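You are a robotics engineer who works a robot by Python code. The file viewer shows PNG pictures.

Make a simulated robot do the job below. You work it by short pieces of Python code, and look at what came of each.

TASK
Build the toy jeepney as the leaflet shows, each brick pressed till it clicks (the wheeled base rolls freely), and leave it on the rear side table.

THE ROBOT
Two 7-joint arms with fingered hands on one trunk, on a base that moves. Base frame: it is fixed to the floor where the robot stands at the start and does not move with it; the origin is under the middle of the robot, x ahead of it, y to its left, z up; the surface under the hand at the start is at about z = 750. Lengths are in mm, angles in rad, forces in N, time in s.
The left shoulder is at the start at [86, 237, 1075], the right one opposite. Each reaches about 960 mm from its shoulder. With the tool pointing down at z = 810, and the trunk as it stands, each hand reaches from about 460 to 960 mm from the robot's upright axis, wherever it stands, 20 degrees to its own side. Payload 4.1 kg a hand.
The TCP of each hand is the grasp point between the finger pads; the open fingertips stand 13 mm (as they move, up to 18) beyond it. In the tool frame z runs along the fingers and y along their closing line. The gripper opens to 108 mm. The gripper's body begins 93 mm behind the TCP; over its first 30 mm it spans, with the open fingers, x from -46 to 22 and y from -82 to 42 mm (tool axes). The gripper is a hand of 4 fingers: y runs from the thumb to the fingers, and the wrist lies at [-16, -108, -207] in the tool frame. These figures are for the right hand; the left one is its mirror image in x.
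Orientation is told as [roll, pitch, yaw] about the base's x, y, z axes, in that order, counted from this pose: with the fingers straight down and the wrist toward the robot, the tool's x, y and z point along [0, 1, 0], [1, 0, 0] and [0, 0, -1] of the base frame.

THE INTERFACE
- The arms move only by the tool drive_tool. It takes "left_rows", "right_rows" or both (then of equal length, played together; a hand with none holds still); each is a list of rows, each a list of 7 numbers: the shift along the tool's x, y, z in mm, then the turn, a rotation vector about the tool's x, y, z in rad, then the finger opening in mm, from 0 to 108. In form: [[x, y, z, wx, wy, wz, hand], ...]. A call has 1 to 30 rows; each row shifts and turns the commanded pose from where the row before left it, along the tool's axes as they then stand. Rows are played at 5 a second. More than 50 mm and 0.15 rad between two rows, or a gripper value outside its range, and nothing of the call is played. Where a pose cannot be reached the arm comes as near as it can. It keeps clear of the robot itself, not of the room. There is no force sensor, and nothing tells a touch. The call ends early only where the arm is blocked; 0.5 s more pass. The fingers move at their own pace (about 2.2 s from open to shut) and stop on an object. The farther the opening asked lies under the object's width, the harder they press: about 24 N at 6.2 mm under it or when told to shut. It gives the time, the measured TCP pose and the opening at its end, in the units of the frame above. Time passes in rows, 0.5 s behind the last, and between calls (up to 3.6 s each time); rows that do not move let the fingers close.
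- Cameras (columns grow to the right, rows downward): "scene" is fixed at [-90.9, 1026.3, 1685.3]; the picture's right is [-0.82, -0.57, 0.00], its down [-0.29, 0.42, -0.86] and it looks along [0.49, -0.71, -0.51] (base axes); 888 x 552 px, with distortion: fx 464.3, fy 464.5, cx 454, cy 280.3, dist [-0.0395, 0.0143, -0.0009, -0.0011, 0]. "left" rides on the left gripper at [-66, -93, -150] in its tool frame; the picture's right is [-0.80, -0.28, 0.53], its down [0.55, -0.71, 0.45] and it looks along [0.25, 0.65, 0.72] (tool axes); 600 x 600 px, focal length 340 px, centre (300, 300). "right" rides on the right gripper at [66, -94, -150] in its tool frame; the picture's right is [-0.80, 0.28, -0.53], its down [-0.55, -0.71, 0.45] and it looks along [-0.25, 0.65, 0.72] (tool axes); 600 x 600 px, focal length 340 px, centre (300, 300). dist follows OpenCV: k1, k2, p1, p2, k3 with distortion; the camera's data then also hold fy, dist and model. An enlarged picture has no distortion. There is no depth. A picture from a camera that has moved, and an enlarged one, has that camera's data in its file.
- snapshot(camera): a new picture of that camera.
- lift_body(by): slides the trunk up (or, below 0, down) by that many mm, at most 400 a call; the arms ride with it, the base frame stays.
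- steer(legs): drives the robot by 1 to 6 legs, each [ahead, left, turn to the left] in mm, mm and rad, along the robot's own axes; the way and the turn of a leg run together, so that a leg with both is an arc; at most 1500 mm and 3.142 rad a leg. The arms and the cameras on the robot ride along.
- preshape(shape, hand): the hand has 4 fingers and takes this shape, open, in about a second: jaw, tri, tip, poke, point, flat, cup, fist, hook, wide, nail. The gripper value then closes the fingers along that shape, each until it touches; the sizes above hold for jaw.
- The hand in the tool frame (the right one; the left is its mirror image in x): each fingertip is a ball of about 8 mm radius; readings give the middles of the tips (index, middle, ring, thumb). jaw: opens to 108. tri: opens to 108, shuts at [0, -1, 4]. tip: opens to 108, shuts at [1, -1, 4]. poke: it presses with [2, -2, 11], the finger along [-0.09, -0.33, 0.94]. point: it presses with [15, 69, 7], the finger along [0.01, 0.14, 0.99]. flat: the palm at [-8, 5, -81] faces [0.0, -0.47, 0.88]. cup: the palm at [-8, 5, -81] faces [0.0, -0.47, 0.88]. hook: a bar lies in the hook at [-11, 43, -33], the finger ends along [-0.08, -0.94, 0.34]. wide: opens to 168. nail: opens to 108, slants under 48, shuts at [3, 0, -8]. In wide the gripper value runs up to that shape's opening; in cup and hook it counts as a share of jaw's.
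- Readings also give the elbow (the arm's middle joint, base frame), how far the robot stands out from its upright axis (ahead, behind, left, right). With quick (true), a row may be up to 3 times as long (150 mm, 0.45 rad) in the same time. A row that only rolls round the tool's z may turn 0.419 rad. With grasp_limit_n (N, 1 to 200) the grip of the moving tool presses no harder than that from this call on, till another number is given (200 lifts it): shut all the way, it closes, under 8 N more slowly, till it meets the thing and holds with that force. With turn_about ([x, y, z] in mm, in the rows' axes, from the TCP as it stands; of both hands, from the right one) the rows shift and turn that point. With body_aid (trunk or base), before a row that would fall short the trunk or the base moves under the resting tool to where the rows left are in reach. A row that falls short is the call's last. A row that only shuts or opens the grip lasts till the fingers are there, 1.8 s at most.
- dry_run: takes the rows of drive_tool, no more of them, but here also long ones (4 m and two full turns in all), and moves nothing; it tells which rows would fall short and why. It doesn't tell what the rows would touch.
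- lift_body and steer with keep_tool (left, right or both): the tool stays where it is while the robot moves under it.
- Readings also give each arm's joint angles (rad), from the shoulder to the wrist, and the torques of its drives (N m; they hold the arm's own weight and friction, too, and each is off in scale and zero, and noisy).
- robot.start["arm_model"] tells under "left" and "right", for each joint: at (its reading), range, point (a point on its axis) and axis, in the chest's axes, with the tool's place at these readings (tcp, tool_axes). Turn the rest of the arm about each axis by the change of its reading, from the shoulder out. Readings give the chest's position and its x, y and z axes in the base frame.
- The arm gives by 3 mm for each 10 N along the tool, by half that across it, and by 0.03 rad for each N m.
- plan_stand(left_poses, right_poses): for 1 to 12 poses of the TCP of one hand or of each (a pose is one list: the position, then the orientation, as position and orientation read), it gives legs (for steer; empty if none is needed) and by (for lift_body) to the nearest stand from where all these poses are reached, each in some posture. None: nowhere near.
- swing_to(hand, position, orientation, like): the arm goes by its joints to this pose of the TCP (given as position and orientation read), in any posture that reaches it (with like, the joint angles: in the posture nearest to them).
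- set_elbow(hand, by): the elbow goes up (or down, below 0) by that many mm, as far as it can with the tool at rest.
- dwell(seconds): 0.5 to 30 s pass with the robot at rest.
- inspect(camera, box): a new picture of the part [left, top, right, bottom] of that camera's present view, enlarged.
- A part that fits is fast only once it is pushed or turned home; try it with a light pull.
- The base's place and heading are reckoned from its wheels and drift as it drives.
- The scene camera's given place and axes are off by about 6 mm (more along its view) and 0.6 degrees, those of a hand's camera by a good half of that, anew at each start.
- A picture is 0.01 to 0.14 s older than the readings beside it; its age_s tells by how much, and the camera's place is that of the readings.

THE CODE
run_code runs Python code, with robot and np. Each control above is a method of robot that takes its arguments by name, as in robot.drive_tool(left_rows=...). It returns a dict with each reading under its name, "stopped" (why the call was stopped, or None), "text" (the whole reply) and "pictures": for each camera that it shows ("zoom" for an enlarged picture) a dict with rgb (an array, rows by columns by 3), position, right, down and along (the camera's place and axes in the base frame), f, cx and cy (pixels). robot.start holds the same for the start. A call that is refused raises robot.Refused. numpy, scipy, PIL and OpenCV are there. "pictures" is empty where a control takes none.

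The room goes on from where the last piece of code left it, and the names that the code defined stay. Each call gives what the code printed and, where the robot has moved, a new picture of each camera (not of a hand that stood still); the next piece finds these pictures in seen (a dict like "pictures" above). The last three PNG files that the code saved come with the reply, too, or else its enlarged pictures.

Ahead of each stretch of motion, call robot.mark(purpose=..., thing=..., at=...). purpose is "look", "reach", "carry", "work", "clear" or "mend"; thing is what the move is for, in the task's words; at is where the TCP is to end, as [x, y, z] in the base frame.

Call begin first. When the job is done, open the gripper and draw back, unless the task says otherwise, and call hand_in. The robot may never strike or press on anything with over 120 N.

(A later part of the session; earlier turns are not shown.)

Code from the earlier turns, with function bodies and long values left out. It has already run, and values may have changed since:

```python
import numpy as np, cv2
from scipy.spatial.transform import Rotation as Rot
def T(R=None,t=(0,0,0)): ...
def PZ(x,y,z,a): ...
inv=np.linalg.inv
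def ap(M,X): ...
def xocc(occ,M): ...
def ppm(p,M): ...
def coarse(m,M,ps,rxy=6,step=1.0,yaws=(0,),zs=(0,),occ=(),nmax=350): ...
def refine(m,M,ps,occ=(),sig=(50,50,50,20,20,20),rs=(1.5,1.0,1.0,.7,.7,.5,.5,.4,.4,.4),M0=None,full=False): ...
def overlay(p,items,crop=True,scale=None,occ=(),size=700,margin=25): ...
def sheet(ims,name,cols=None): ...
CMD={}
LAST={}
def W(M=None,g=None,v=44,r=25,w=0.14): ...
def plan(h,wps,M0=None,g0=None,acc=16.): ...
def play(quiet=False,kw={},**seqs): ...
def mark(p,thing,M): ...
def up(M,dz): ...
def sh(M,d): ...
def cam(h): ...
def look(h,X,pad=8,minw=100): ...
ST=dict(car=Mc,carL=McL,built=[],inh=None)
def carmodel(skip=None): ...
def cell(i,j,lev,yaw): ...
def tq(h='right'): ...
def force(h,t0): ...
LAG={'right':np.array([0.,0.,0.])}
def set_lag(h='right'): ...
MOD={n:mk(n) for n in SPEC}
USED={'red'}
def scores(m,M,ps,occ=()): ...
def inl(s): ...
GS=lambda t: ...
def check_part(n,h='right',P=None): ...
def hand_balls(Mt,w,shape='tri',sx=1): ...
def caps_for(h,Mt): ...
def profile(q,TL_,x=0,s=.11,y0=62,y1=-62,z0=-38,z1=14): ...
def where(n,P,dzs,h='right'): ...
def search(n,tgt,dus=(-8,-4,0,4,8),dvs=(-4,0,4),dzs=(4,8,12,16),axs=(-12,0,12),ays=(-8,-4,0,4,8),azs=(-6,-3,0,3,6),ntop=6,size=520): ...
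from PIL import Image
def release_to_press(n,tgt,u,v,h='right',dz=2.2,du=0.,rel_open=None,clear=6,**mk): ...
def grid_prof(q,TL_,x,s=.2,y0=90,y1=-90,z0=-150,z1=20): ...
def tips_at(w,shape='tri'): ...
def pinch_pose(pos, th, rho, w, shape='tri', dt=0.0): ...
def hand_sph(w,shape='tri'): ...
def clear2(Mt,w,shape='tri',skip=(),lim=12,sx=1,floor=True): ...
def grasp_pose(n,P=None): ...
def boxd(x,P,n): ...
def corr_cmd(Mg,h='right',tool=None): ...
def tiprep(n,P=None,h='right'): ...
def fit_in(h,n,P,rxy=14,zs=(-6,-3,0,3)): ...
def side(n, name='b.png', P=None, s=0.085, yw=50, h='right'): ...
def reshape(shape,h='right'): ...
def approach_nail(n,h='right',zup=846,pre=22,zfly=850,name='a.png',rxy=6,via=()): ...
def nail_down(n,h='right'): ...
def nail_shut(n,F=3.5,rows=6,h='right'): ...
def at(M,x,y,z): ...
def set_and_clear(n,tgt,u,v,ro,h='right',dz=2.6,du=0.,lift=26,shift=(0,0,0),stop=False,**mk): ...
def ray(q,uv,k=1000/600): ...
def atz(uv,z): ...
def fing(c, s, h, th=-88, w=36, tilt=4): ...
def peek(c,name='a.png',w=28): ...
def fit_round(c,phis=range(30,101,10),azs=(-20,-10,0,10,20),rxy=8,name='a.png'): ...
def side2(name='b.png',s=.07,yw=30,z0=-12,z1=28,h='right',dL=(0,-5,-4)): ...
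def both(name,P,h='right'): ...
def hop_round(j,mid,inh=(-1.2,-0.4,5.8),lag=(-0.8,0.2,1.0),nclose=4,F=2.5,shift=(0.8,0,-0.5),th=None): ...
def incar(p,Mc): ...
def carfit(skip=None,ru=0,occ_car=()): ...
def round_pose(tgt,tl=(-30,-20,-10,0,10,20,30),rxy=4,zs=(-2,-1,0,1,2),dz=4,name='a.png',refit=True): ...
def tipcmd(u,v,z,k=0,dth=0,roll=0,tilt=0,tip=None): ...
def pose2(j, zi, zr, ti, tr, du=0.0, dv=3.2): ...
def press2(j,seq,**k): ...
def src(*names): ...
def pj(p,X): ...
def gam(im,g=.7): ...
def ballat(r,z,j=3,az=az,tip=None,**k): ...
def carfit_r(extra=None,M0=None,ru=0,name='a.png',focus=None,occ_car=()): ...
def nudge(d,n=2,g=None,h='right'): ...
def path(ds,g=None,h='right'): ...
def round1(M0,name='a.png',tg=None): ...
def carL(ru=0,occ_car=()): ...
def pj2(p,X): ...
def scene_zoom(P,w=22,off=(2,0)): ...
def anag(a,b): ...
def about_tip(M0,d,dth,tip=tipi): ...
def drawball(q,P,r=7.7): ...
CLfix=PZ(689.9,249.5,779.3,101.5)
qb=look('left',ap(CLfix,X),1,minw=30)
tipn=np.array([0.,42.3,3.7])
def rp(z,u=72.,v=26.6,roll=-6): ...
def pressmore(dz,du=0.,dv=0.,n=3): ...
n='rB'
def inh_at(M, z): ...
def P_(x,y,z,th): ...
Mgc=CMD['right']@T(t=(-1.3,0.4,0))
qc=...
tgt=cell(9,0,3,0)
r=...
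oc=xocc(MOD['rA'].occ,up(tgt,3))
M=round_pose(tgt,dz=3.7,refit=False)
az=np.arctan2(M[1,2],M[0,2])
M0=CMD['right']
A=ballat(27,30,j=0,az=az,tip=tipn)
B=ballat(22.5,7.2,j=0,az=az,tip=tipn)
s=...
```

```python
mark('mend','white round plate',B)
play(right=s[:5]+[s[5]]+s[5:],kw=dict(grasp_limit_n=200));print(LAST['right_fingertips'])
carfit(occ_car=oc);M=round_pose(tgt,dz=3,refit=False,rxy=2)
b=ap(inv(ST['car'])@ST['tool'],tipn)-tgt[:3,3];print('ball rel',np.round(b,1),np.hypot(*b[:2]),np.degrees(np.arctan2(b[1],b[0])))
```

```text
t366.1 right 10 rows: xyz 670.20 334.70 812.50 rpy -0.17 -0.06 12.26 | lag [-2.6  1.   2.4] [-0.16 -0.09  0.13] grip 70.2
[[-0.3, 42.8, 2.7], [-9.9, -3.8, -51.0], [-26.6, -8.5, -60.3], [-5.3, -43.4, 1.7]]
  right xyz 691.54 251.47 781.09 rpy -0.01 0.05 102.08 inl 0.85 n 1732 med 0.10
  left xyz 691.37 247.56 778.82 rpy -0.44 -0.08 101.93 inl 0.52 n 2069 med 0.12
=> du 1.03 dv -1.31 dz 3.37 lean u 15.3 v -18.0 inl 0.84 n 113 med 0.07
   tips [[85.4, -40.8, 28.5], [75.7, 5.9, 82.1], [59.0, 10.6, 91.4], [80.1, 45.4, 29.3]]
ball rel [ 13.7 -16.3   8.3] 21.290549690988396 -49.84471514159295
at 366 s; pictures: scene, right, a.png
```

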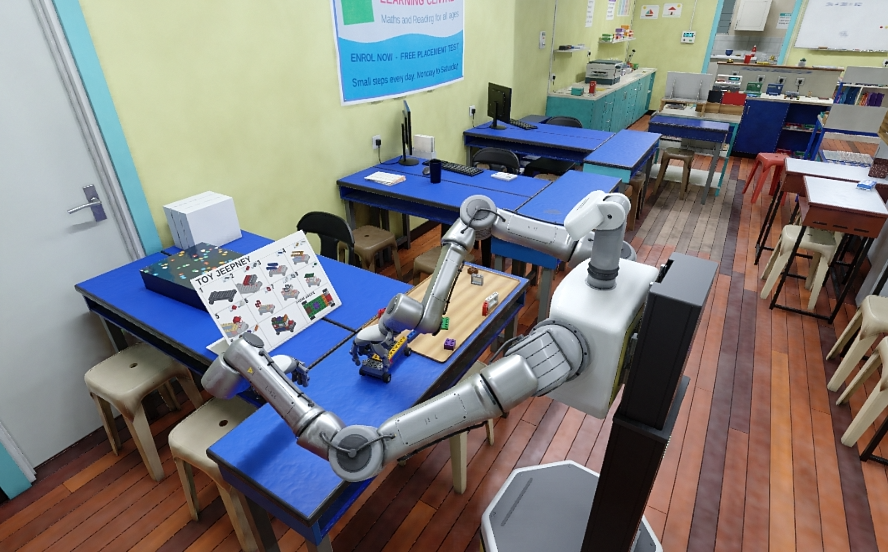

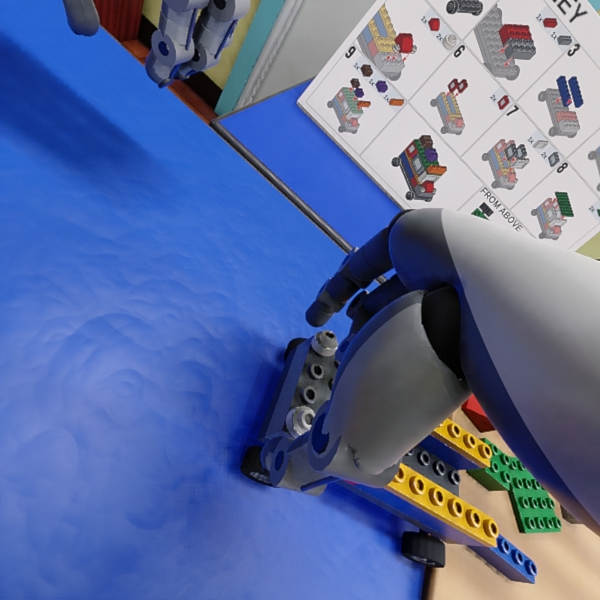

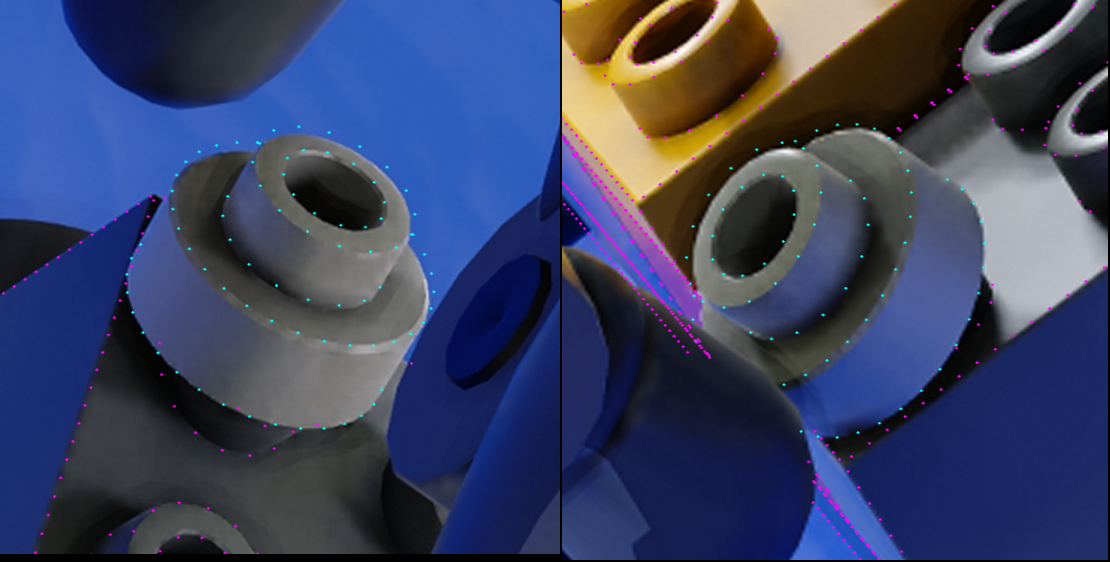

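```python
e=np.array([-np.cos(np.radians(-51)),-np.sin(np.radians(-51)),0])
mark('mend','white round plate',sh(CMD['right'],ST['car'][:3,:3]@(e*5.2)))
path([e*1.8+(0,0,-0.8),e*1.2,e*1.1+(0,0,.4),e*1.1+(0,0,.6)])
def rcheck(dz=3):
    carfit(occ_car=oc);M=round_pose(tgt,dz=dz,refit=False,rxy=2)
    b=ap(inv(ST['car'])@ST['tool'],tipn)-tgt[:3,3];print('ball rel',np.round(b,1),round(np.hypot(*b[:2]),1),round(np.degrees(np.arctan2(b[1],b[0]))));return M
M=rcheck()
```

```text
t367.0 right 4 rows: xyz 669.10 329.50 812.70 rpy -0.17 -0.23 12.20 | lag [-0.5 -0.1  2.4] [-0.12 -0.26  0.07] grip 70.2
  right xyz 691.70 250.16 780.33 rpy 0.10 0.05 102.01 inl 0.89 n 1317 med 0.10
  left xyz 691.26 246.29 778.71 rpy -0.29 -0.14 101.64 inl 0.53 n 1712 med 0.13
=> du 0.19 dv -0.06 dz 2.94 lean u 3.4 v -13.3 inl 0.83 n 108 med 0.11
   tips [[82.7, -37.4, 28.2], [73.0, 9.4, 81.6], [56.3, 14.1, 90.9], [77.4, 48.8, 28.8]]
ball rel [ 11.  -12.9   8. ] 16.9 -49
at 367 s; pictures: scene, right, a.png
```

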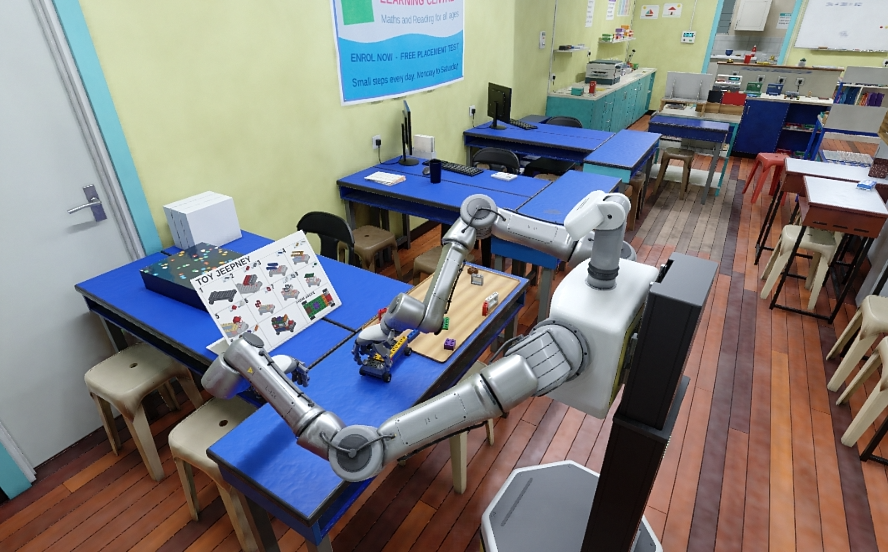

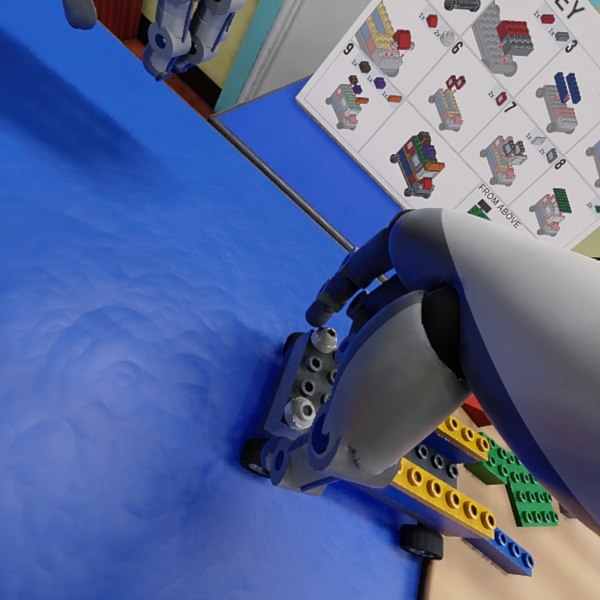

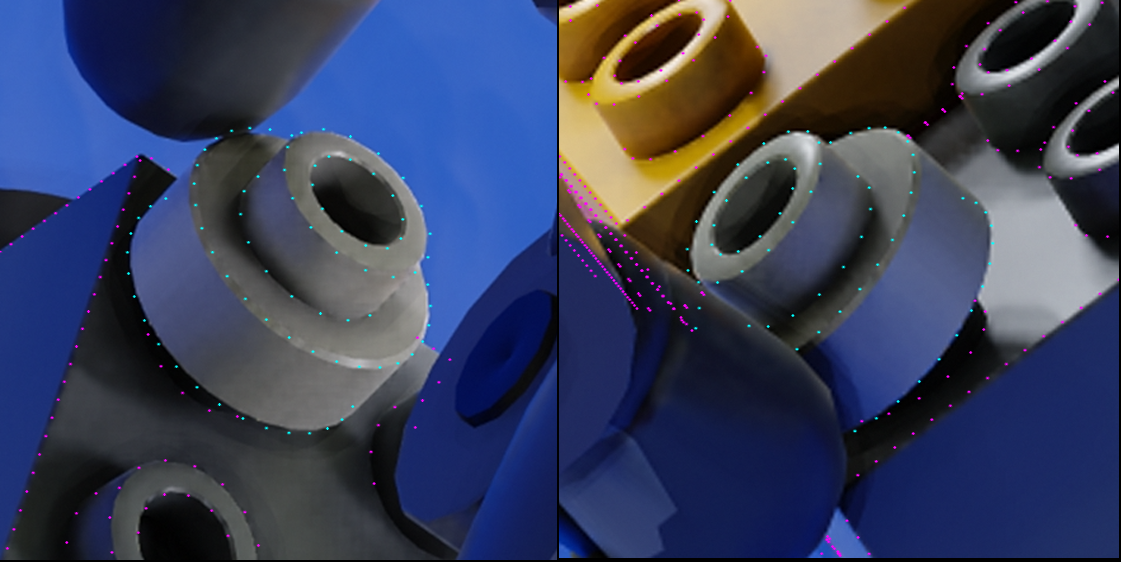

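```python
LAG['right']=np.array([-1.3,0.3,1.6])
M0=CMD['right'];R_=ST['car'][:3,:3]
H=tipcmd(71.0,-24+5.3,19.2+27.5,tip=tipn)
s=[(sh(M0,R_@np.array(d)),70) for d in[(-0.4,1.2,0.1),(-0.4,1.2,0.1),(0.8,-1.2,1.0),(1.2,-1.8,8),(0,-1,17)]]
s+=plan('right',[W(up(H,3),70,v=9,r=3),W(H,70,v=5)],M0=s[-1][0],g0=70)
mark('mend','white round plate',H)
play(right=s);M=rcheck()
```

```text
t369.2 right 9 rows: xyz 653.90 314.80 830.40 rpy -0.17 -0.29 12.20 | lag [-1.2  0.4  1.3] [-0.11 -0.32  0.19] grip 70.2
  right xyz 692.29 249.68 781.18 rpy 0.24 0.02 102.11 inl 0.92 n 1293 med 0.09
  left xyz 691.40 247.13 779.50 rpy -0.46 -0.10 101.64 inl 0.81 n 1662 med 0.10
=> du -0.53 dv 0.02 dz 3.37 lean u 10.5 v -14.1 inl 0.82 n 104 med 0.10
   tips [[71.6, -20.0, 46.2], [61.9, 26.9, 99.6], [45.2, 31.6, 108.9], [66.3, 66.2, 46.6]]
ball rel [-0.2  4.5 26. ] 4.5 92
at 369 s; pictures: scene, right, a.png
```

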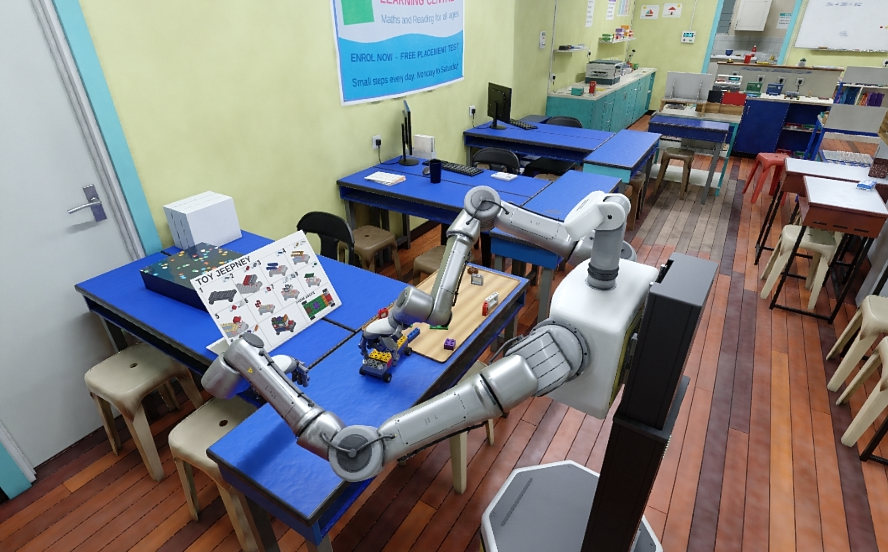

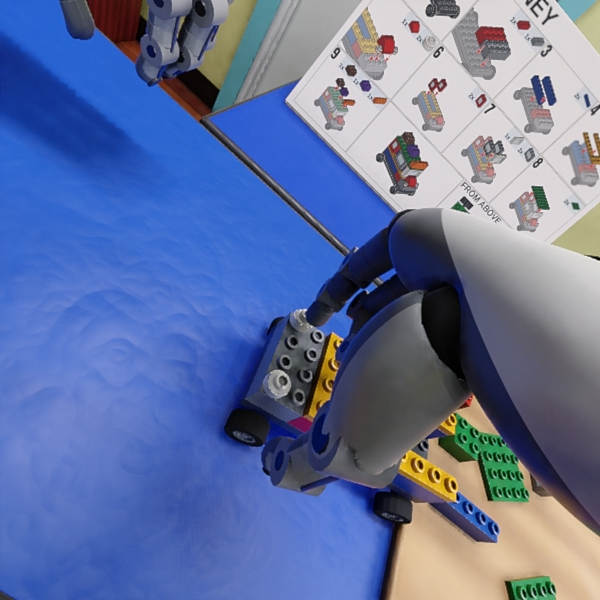

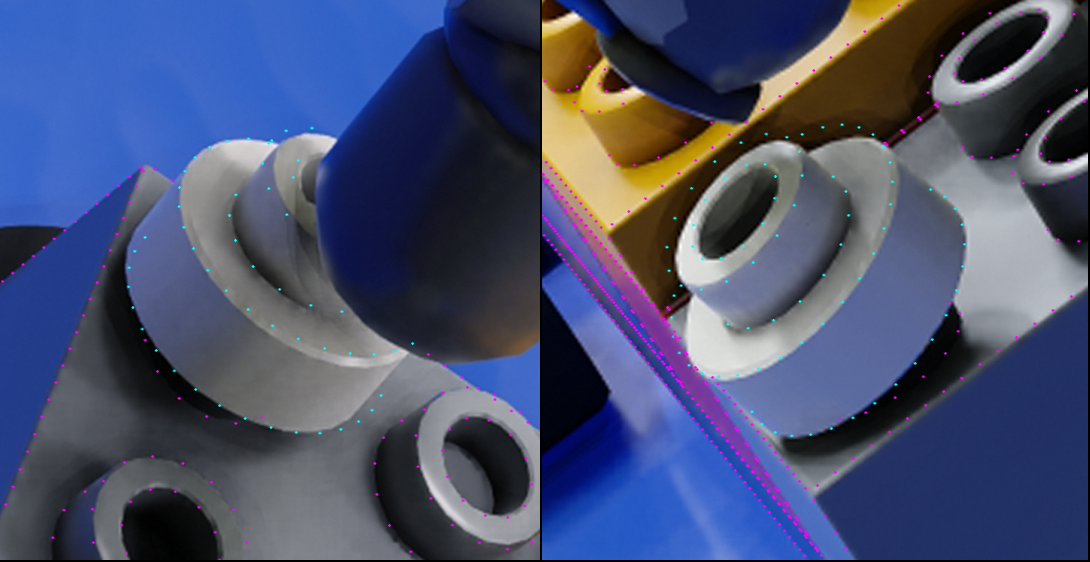

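```python
def round_fine(lu,lv,dz=3,name='a.png'):
    m=MOD['rA'];cm=carmodel();MC={'right':ST['car'],'left':ST['carL']};X=ap(tgt,np.array([[a,b,c] for a in(-13,13) for b in(-13,13) for c in(0,17)]))
    ps=[incar(look(k,ap(MC[k],X),1,minw=30),MC[k]) for k in MC];ps[1]['caps']=ps[1]['caps']+ps[0]['caps']
    for p in ps: p['caps']=[(c,r*.85) for c,r in p['caps']]
    out=[]
    for a in lu:
        for b in lv:
            M=T(Rot.from_euler('xy',[-b,a],degrees=True).as_matrix(),tgt[:3,3]+(0,0,dz));M,sc=coarse(m,M,ps,rxy=1,step=.5,zs=(-.7,0,.7))
            M,info=refine(m,M,ps,sig=(20,20,20,20,20,20),rs=(.7,.5,.5,.4,.4,.3));out.append((scores(m,M,ps),M,info))
    out.sort(key=lambda b:-b[0])
    for sc,M,info in out[:4]:
        a=M[:3,2];print('%.3f du %.2f dv %.2f dz %.2f lean u %.1f v %.1f'%(sc,*(M[:3,3]-tgt[:3,3]),np.degrees(np.arcsin(a[0])),np.degrees(np.arcsin(a[1]))),info)
    M=out[0][1];sheet([overlay(p,[(m,M),(cm,np.eye(4))],crop=[0],size=600,margin=int(7*ppm(p,M))) for p in ps],name);return M
M=round_fine((-5,0,5,10),(-25,-20,-15,-10))
```

```text
0.458 du -0.47 dv 0.03 dz 3.27 lean u 9.9 v -14.6 inl 0.80 n 104 med 0.09
0.440 du -0.08 dv 0.01 dz 3.20 lean u 6.8 v -14.6 inl 0.87 n 103 med 0.10
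0.424 du -0.09 dv -0.46 dz 2.94 lean u 5.6 v -10.3 inl 0.83 n 105 med 0.10
0.420 du 0.06 dv 0.32 dz 3.13 lean u 5.3 v -17.1 inl 0.87 n 103 med 0.10
at 369 s; pictures: a.png
```

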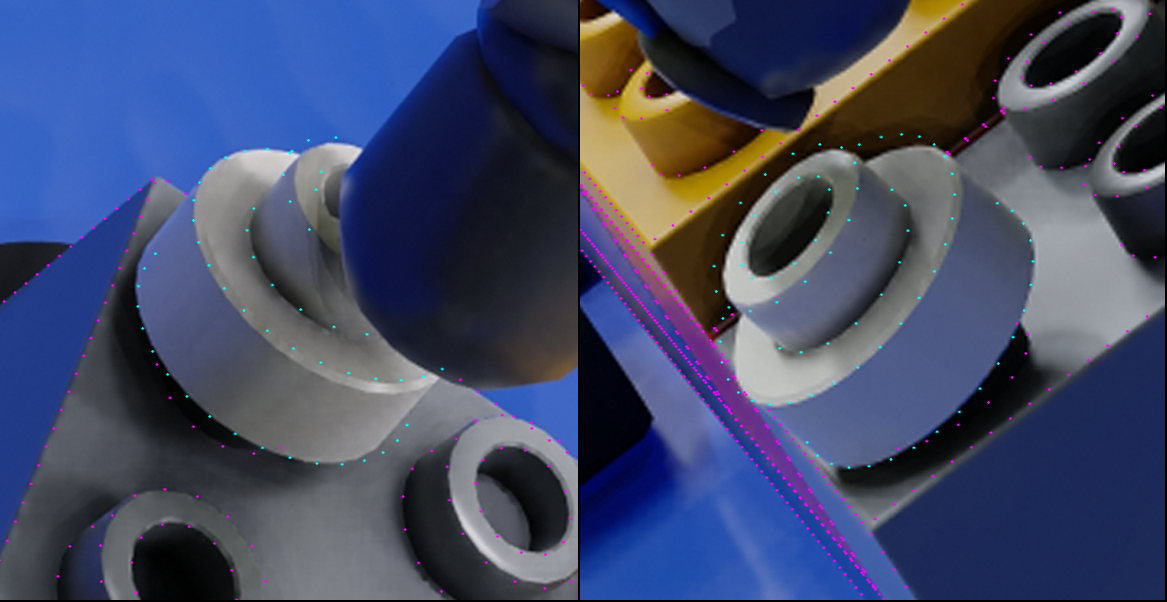

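```python
ST['t0']=tq().copy();mark('work','white round plate',up(CMD['right'],-11.4))
path([(-0.4,0.4,-2),(-0.3,0.3,-1.6),(-0.2,0.3,-1.3),(0,0.3,-1.3),(0,0.3,-1.3)]);print(force('right',ST['t0']))
M=rcheck(2)
```

```text
t370.7 right 5 rows: xyz 652.50 312.50 823.30 rpy -0.17 -0.29 12.26 | lag [-1.2 -0.7  1.7] [-0.11 -0.32  0.25] grip 70.2
[-0.5  0.1  2.7]
  right xyz 690.96 251.32 780.91 rpy 0.13 -0.05 102.04 inl 0.92 n 1286 med 0.09
  left xyz 691.32 247.15 779.66 rpy -0.46 -0.11 101.65 inl 0.78 n 1642 med 0.10
=> du -0.60 dv -0.23 dz 2.99 lean u 8.5 v -16.5 inl 0.84 n 83 med 0.09
   tips [[70.3, -18.8, 39.0], [60.6, 28.4, 92.9], [43.9, 33.1, 102.2], [64.9, 67.6, 39.8]]
ball rel [-1.4  5.9 19.3] 6.1 104
at 371 s; pictures: scene, right, a.png
```

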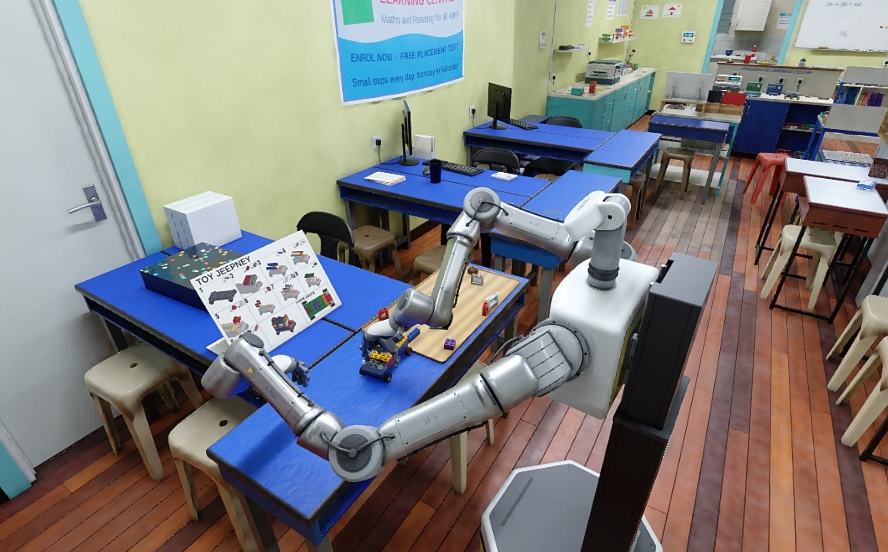

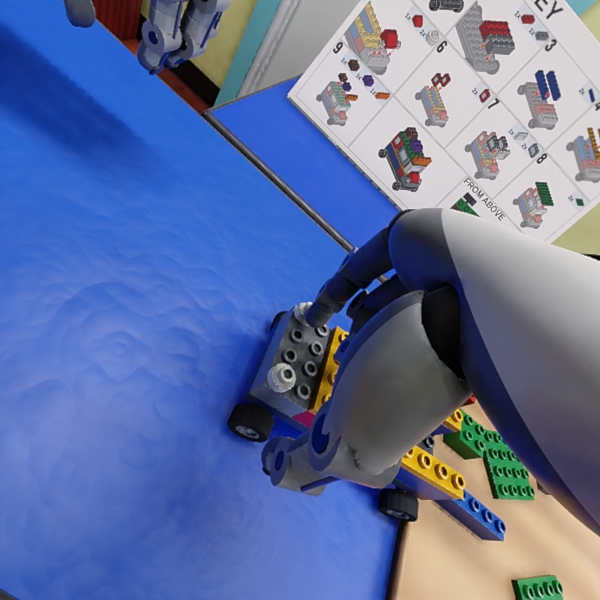

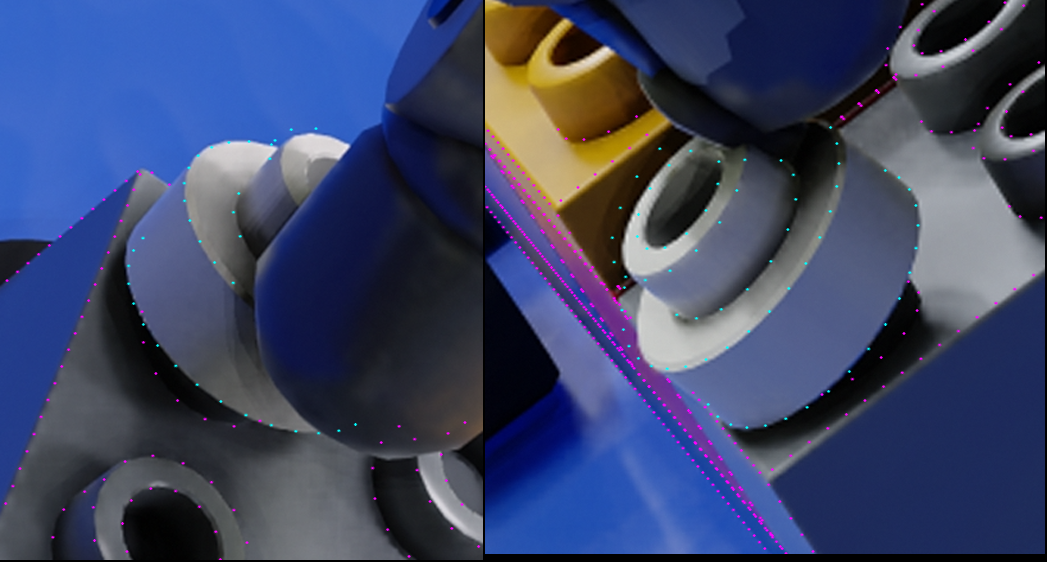

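```python
X=ap(tgt,np.array([[a,b_,c] for a in(-9,9) for b_ in(-8,12) for c in(2,22)]))
qn=look('left',ap(ST['carL'],X),1,minw=30)
zn=scene_zoom(ap(ST['car'],tgt[:3,3]+(0,3,10)),w=9,off=(1.5,1))
sheet([gam(qn['rgb'],.42),cv2.resize(gam(zn,.55),(900,556))],'b.png')
M=round_fine((-5,0,5),(-25,-20,-15))
```

```text
0.496 du -0.19 dv 0.08 dz 2.92 lean u 5.4 v -18.6 inl 0.84 n 82 med 0.09
0.491 du -0.41 dv -0.18 dz 2.95 lean u 7.0 v -16.5 inl 0.89 n 83 med 0.08
0.446 du -0.37 dv 0.33 dz 2.92 lean u 5.7 v -20.4 inl 0.79 n 83 med 0.09
0.445 du 0.08 dv 0.33 dz 2.84 lean u 3.0 v -20.4 inl 0.84 n 83 med 0.07
at 371 s; pictures: b.png, a.png
```

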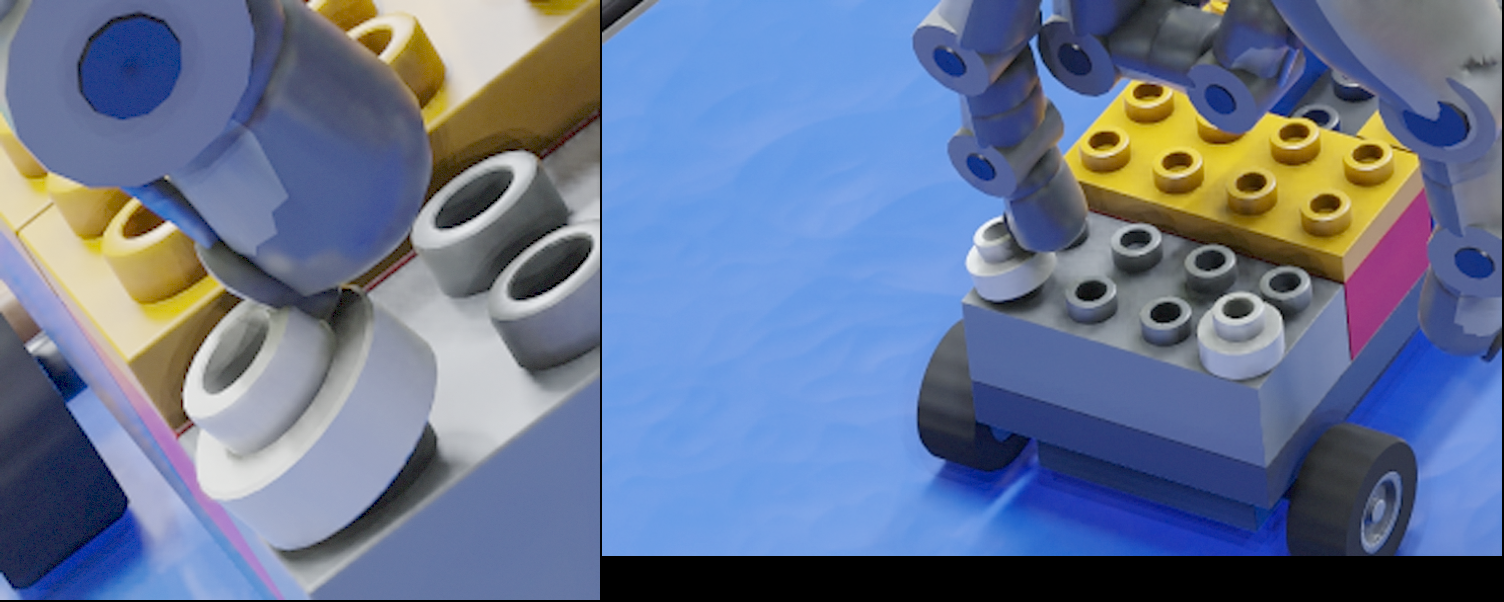

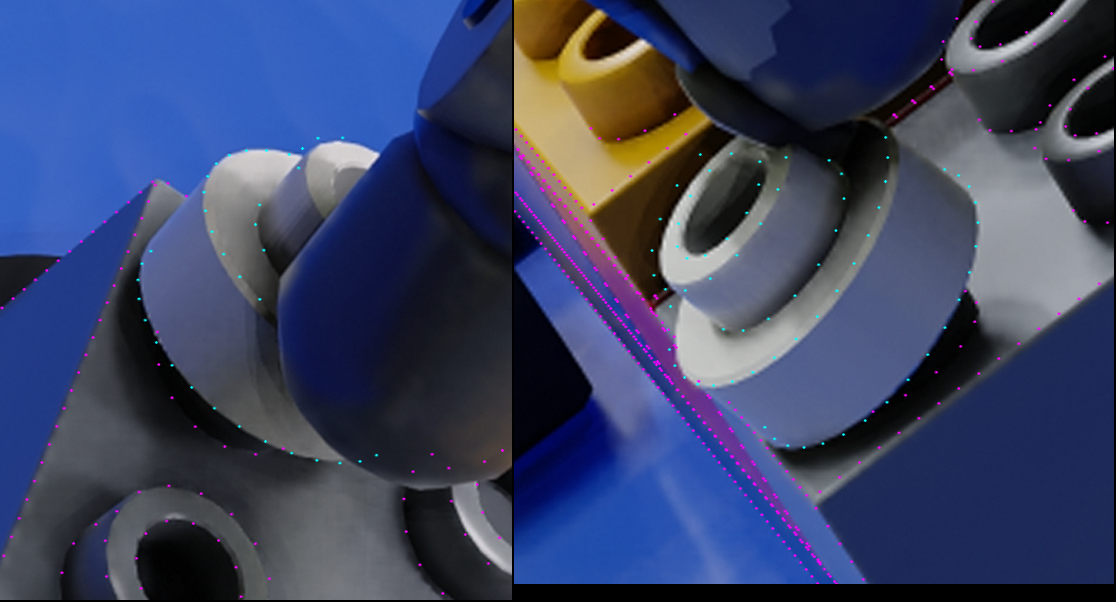

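```python
path([(0,0.7,-0.2),(0,0.7,-0.2)]);print(force('right',ST['t0']))
carfit(occ_car=oc);M=round_fine((-3,3,8),(-20,-15,-10))
b=ap(inv(ST['car'])@ST['tool'],tipn)-tgt[:3,3];print('ball rel',np.round(b,1))
qn=look('left',ap(ST['carL'],X),1,minw=30);Image.fromarray(gam(qn['rgb'],.42)).save('b.png')
```

```text
t371.5 right 2 rows: xyz 651.40 313.80 822.90 rpy -0.17 -0.29 12.26 | lag [-1.   0.9  1.7] [-0.11 -0.32  0.25] grip 70.2
[-0.1  0.2  1.9]
  right xyz 691.64 250.01 782.08 rpy 0.20 0.02 102.13 inl 0.92 n 1263 med 0.09
  left xyz 691.20 248.09 779.63 rpy -0.39 -0.15 101.67 inl 0.78 n 1776 med 0.11
0.529 du -0.50 dv 0.05 dz 2.73 lean u 10.1 v -15.1 inl 0.87 n 84 med 0.08
0.507 du -0.52 dv -0.03 dz 2.80 lean u 10.3 v -13.3 inl 0.84 n 84 med 0.09
0.490 du -0.29 dv 0.37 dz 2.80 lean u 8.7 v -16.8 inl 0.80 n 84 med 0.10
0.438 du 0.05 dv 0.40 dz 2.47 lean u 4.3 v -18.2 inl 0.79 n 85 med 0.11
ball rel [-1.4  7.7 18.9]
at 371 s; pictures: scene, a.png, b.png
```

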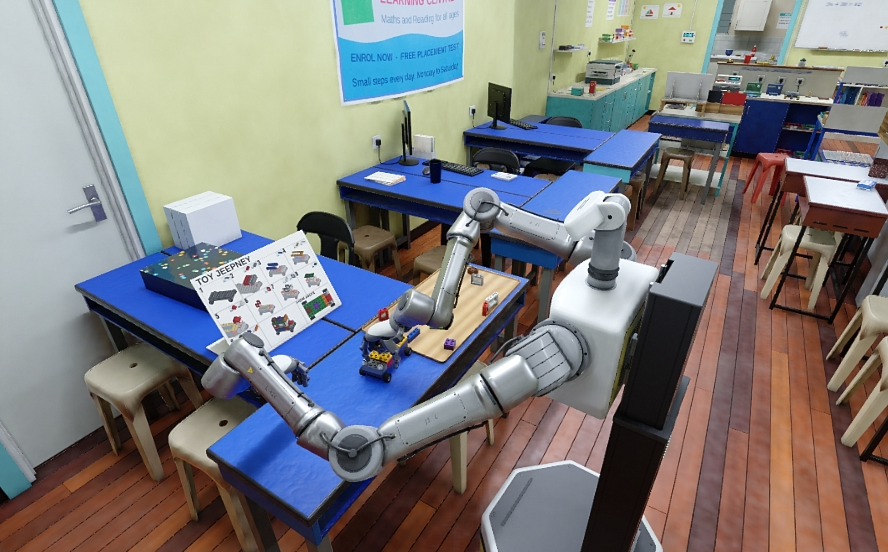

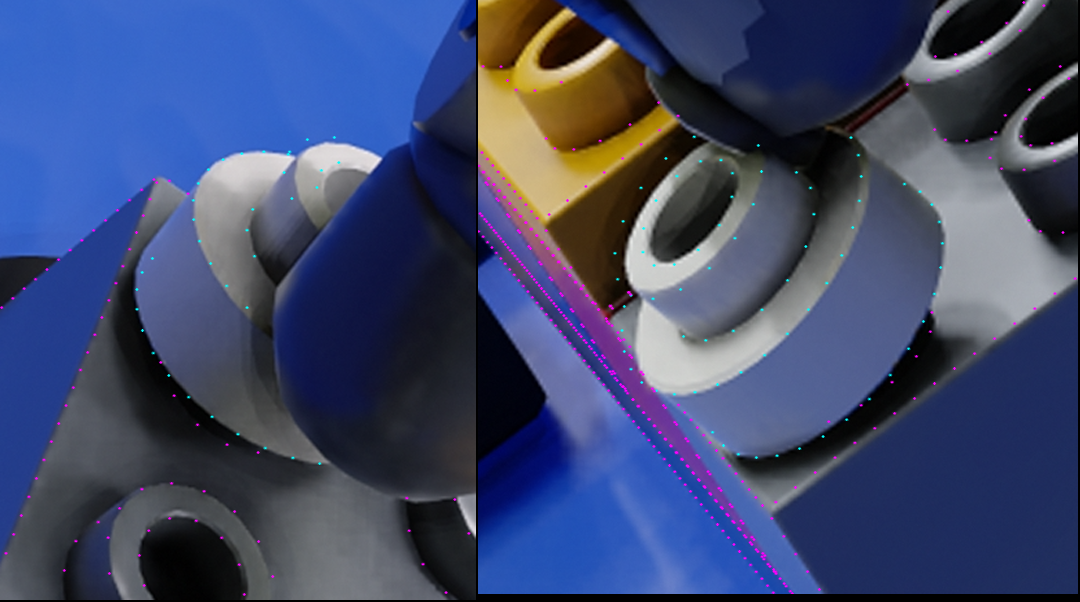

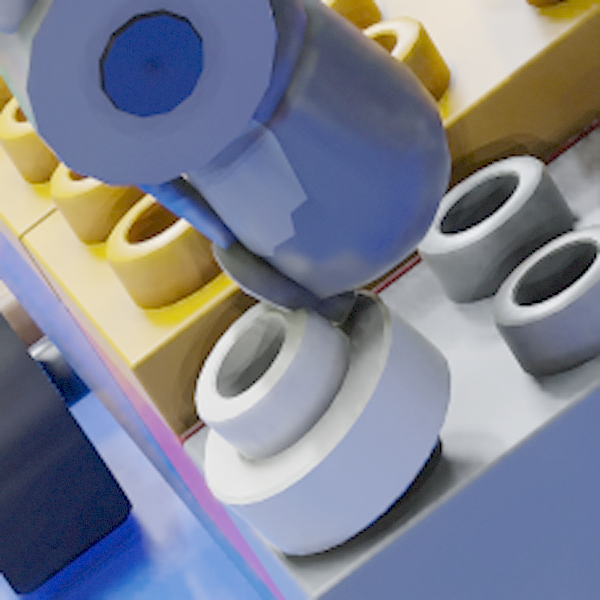

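```python
path([(-0.1,0.35,-1.1)]*3);print(force('right',ST['t0']))
carfit(occ_car=oc);M=round_fine((-3,3,8),(-15,-10,-5,0),dz=1.7)
b=ap(inv(ST['car'])@ST['tool'],tipn)-tgt[:3,3];print('ball rel',np.round(b,1))
qn=look('left',ap(ST['carL'],X),1,minw=30);Image.fromarray(gam(qn['rgb'],.42)).save('b.png')
```

```text
t372.6 right 3 rows: xyz 649.80 311.60 819.10 rpy -0.17 -0.23 12.26 | lag [-1.6 -0.8  1.2] [-0.12 -0.26  0.25] grip 70.1
[-0.2  0.  -1. ]
  right xyz 691.40 249.94 781.65 rpy 0.13 0.01 102.03 inl 0.92 n 1253 med 0.09
  left xyz 691.30 247.27 779.66 rpy -0.37 -0.14 101.69 inl 0.76 n 1860 med 0.10
0.422 du -0.29 dv 0.26 dz 1.70 lean u 10.6 v 2.0 inl 0.78 n 86 med 0.09
0.345 du -0.39 dv -0.08 dz 0.91 lean u 8.0 v -4.1 inl 0.65 n 86 med 0.10
0.336 du -0.18 dv 0.31 dz 0.96 lean u 5.2 v -9.2 inl 0.68 n 86 med 0.11
0.334 du -0.16 dv -0.07 dz 0.89 lean u 4.0 v -5.1 inl 0.61 n 88 med 0.11
ball rel [-2.8  9.9 14.5]
at 373 s; pictures: scene, right, a.png, b.png
```

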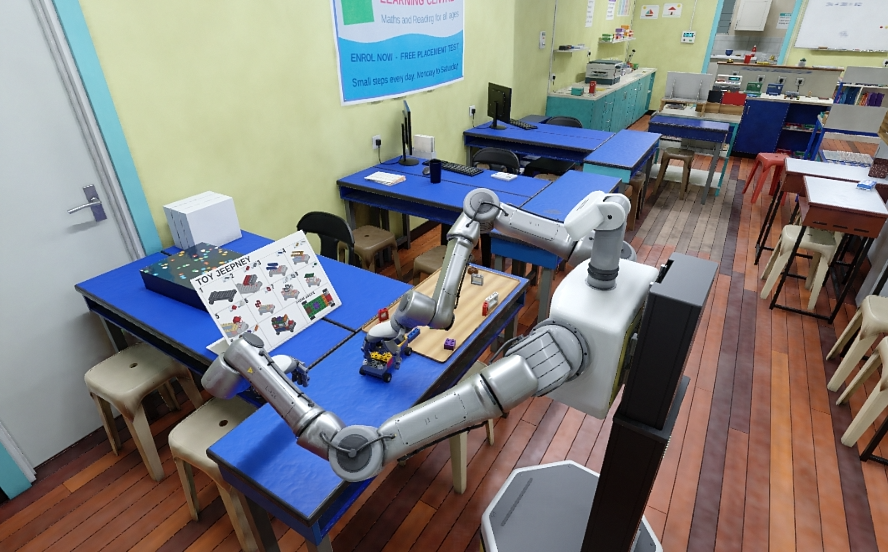

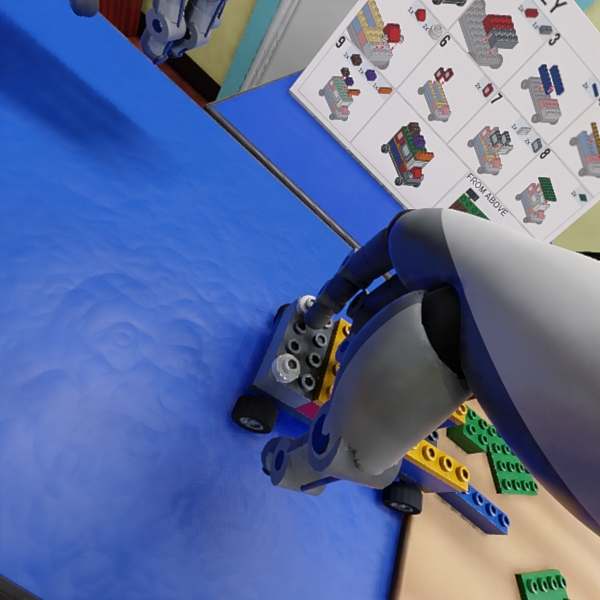

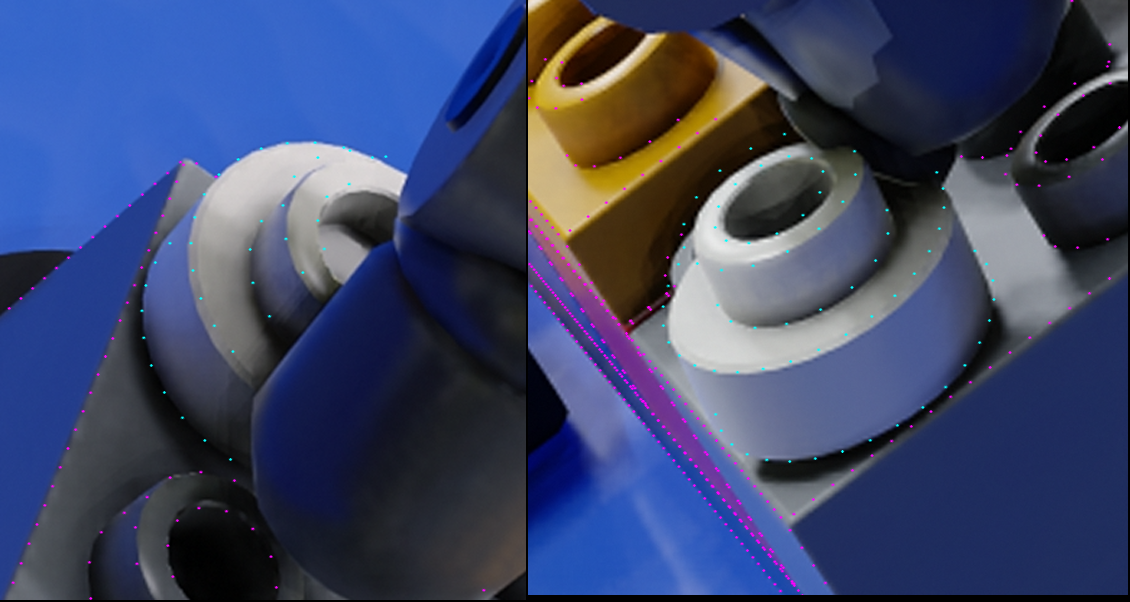

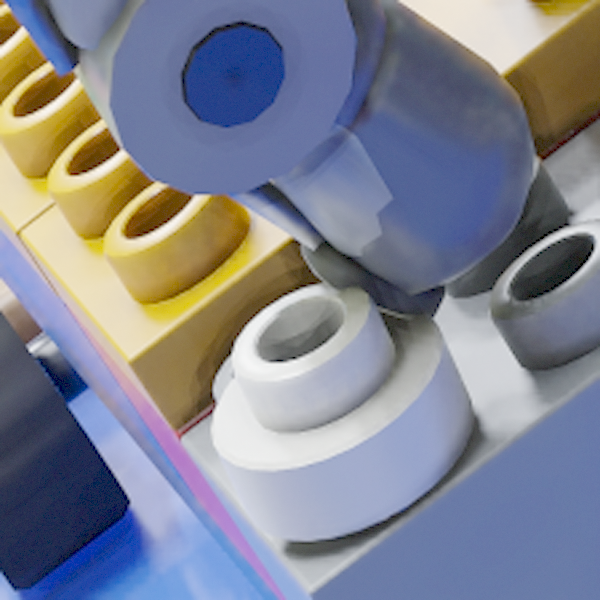

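```python
LAG['right']=np.array([-1.2,0.,1.5])
rq=lambda u,v,z: tipcmd(72+u,-24+v,19.2+z,tip=tipn)
s=[(rq(-2.5,10.5,19),70),(rq(-2,8.5,25),70),(rq(-1.2,3.6,26),70),(rq(-1.0,3.0,24),70),(rq(-1.0,3.0,22),70),(rq(-1.1,3.1,20),70),(rq(-1.3,3.3,18),70),(rq(-1.5,3.5,16.2),70),(rq(-1.7,3.6,14.6),70)]
mark('work','white round plate',s[-1][0])
play(right=s);print(force('right',ST['t0']))
carfit(occ_car=oc);M=round_fine((-3,3,8),(-5,0,5),dz=0.5)
b=ap(inv(ST['car'])@ST['tool'],tipn)-tgt[:3,3];print('ball rel',np.round(b,1))
```

```text
t374.9 right 9 rows: xyz 656.10 314.00 822.50 rpy 0.17 -0.74 12.20 | lag [-0.4 -0.1  4.8] [ 0.32 -0.69  0.18] grip 69.9
[0.2 2.1 8.2]
  right xyz 692.69 250.07 782.06 rpy 0.12 0.03 102.14 inl 0.93 n 1325 med 0.09
  left xyz 691.32 247.08 779.39 rpy -0.47 -0.11 101.62 inl 0.77 n 1513 med 0.10
0.497 du -0.02 dv -0.07 dz -0.45 lean u 0.4 v -0.4 inl 0.90 n 102 med 0.07
0.471 du 0.20 dv -0.02 dz -0.34 lean u -1.7 v -0.3 inl 0.92 n 103 med 0.08
0.418 du -0.35 dv -0.75 dz -0.21 lean u 2.6 v 3.2 inl 0.84 n 102 med 0.11
0.378 du 0.38 dv 0.04 dz -0.23 lean u -2.5 v 2.2 inl 0.77 n 103 med 0.10
ball rel [-1.6  2.5 18.9]
at 375 s; pictures: scene, right, a.png
```

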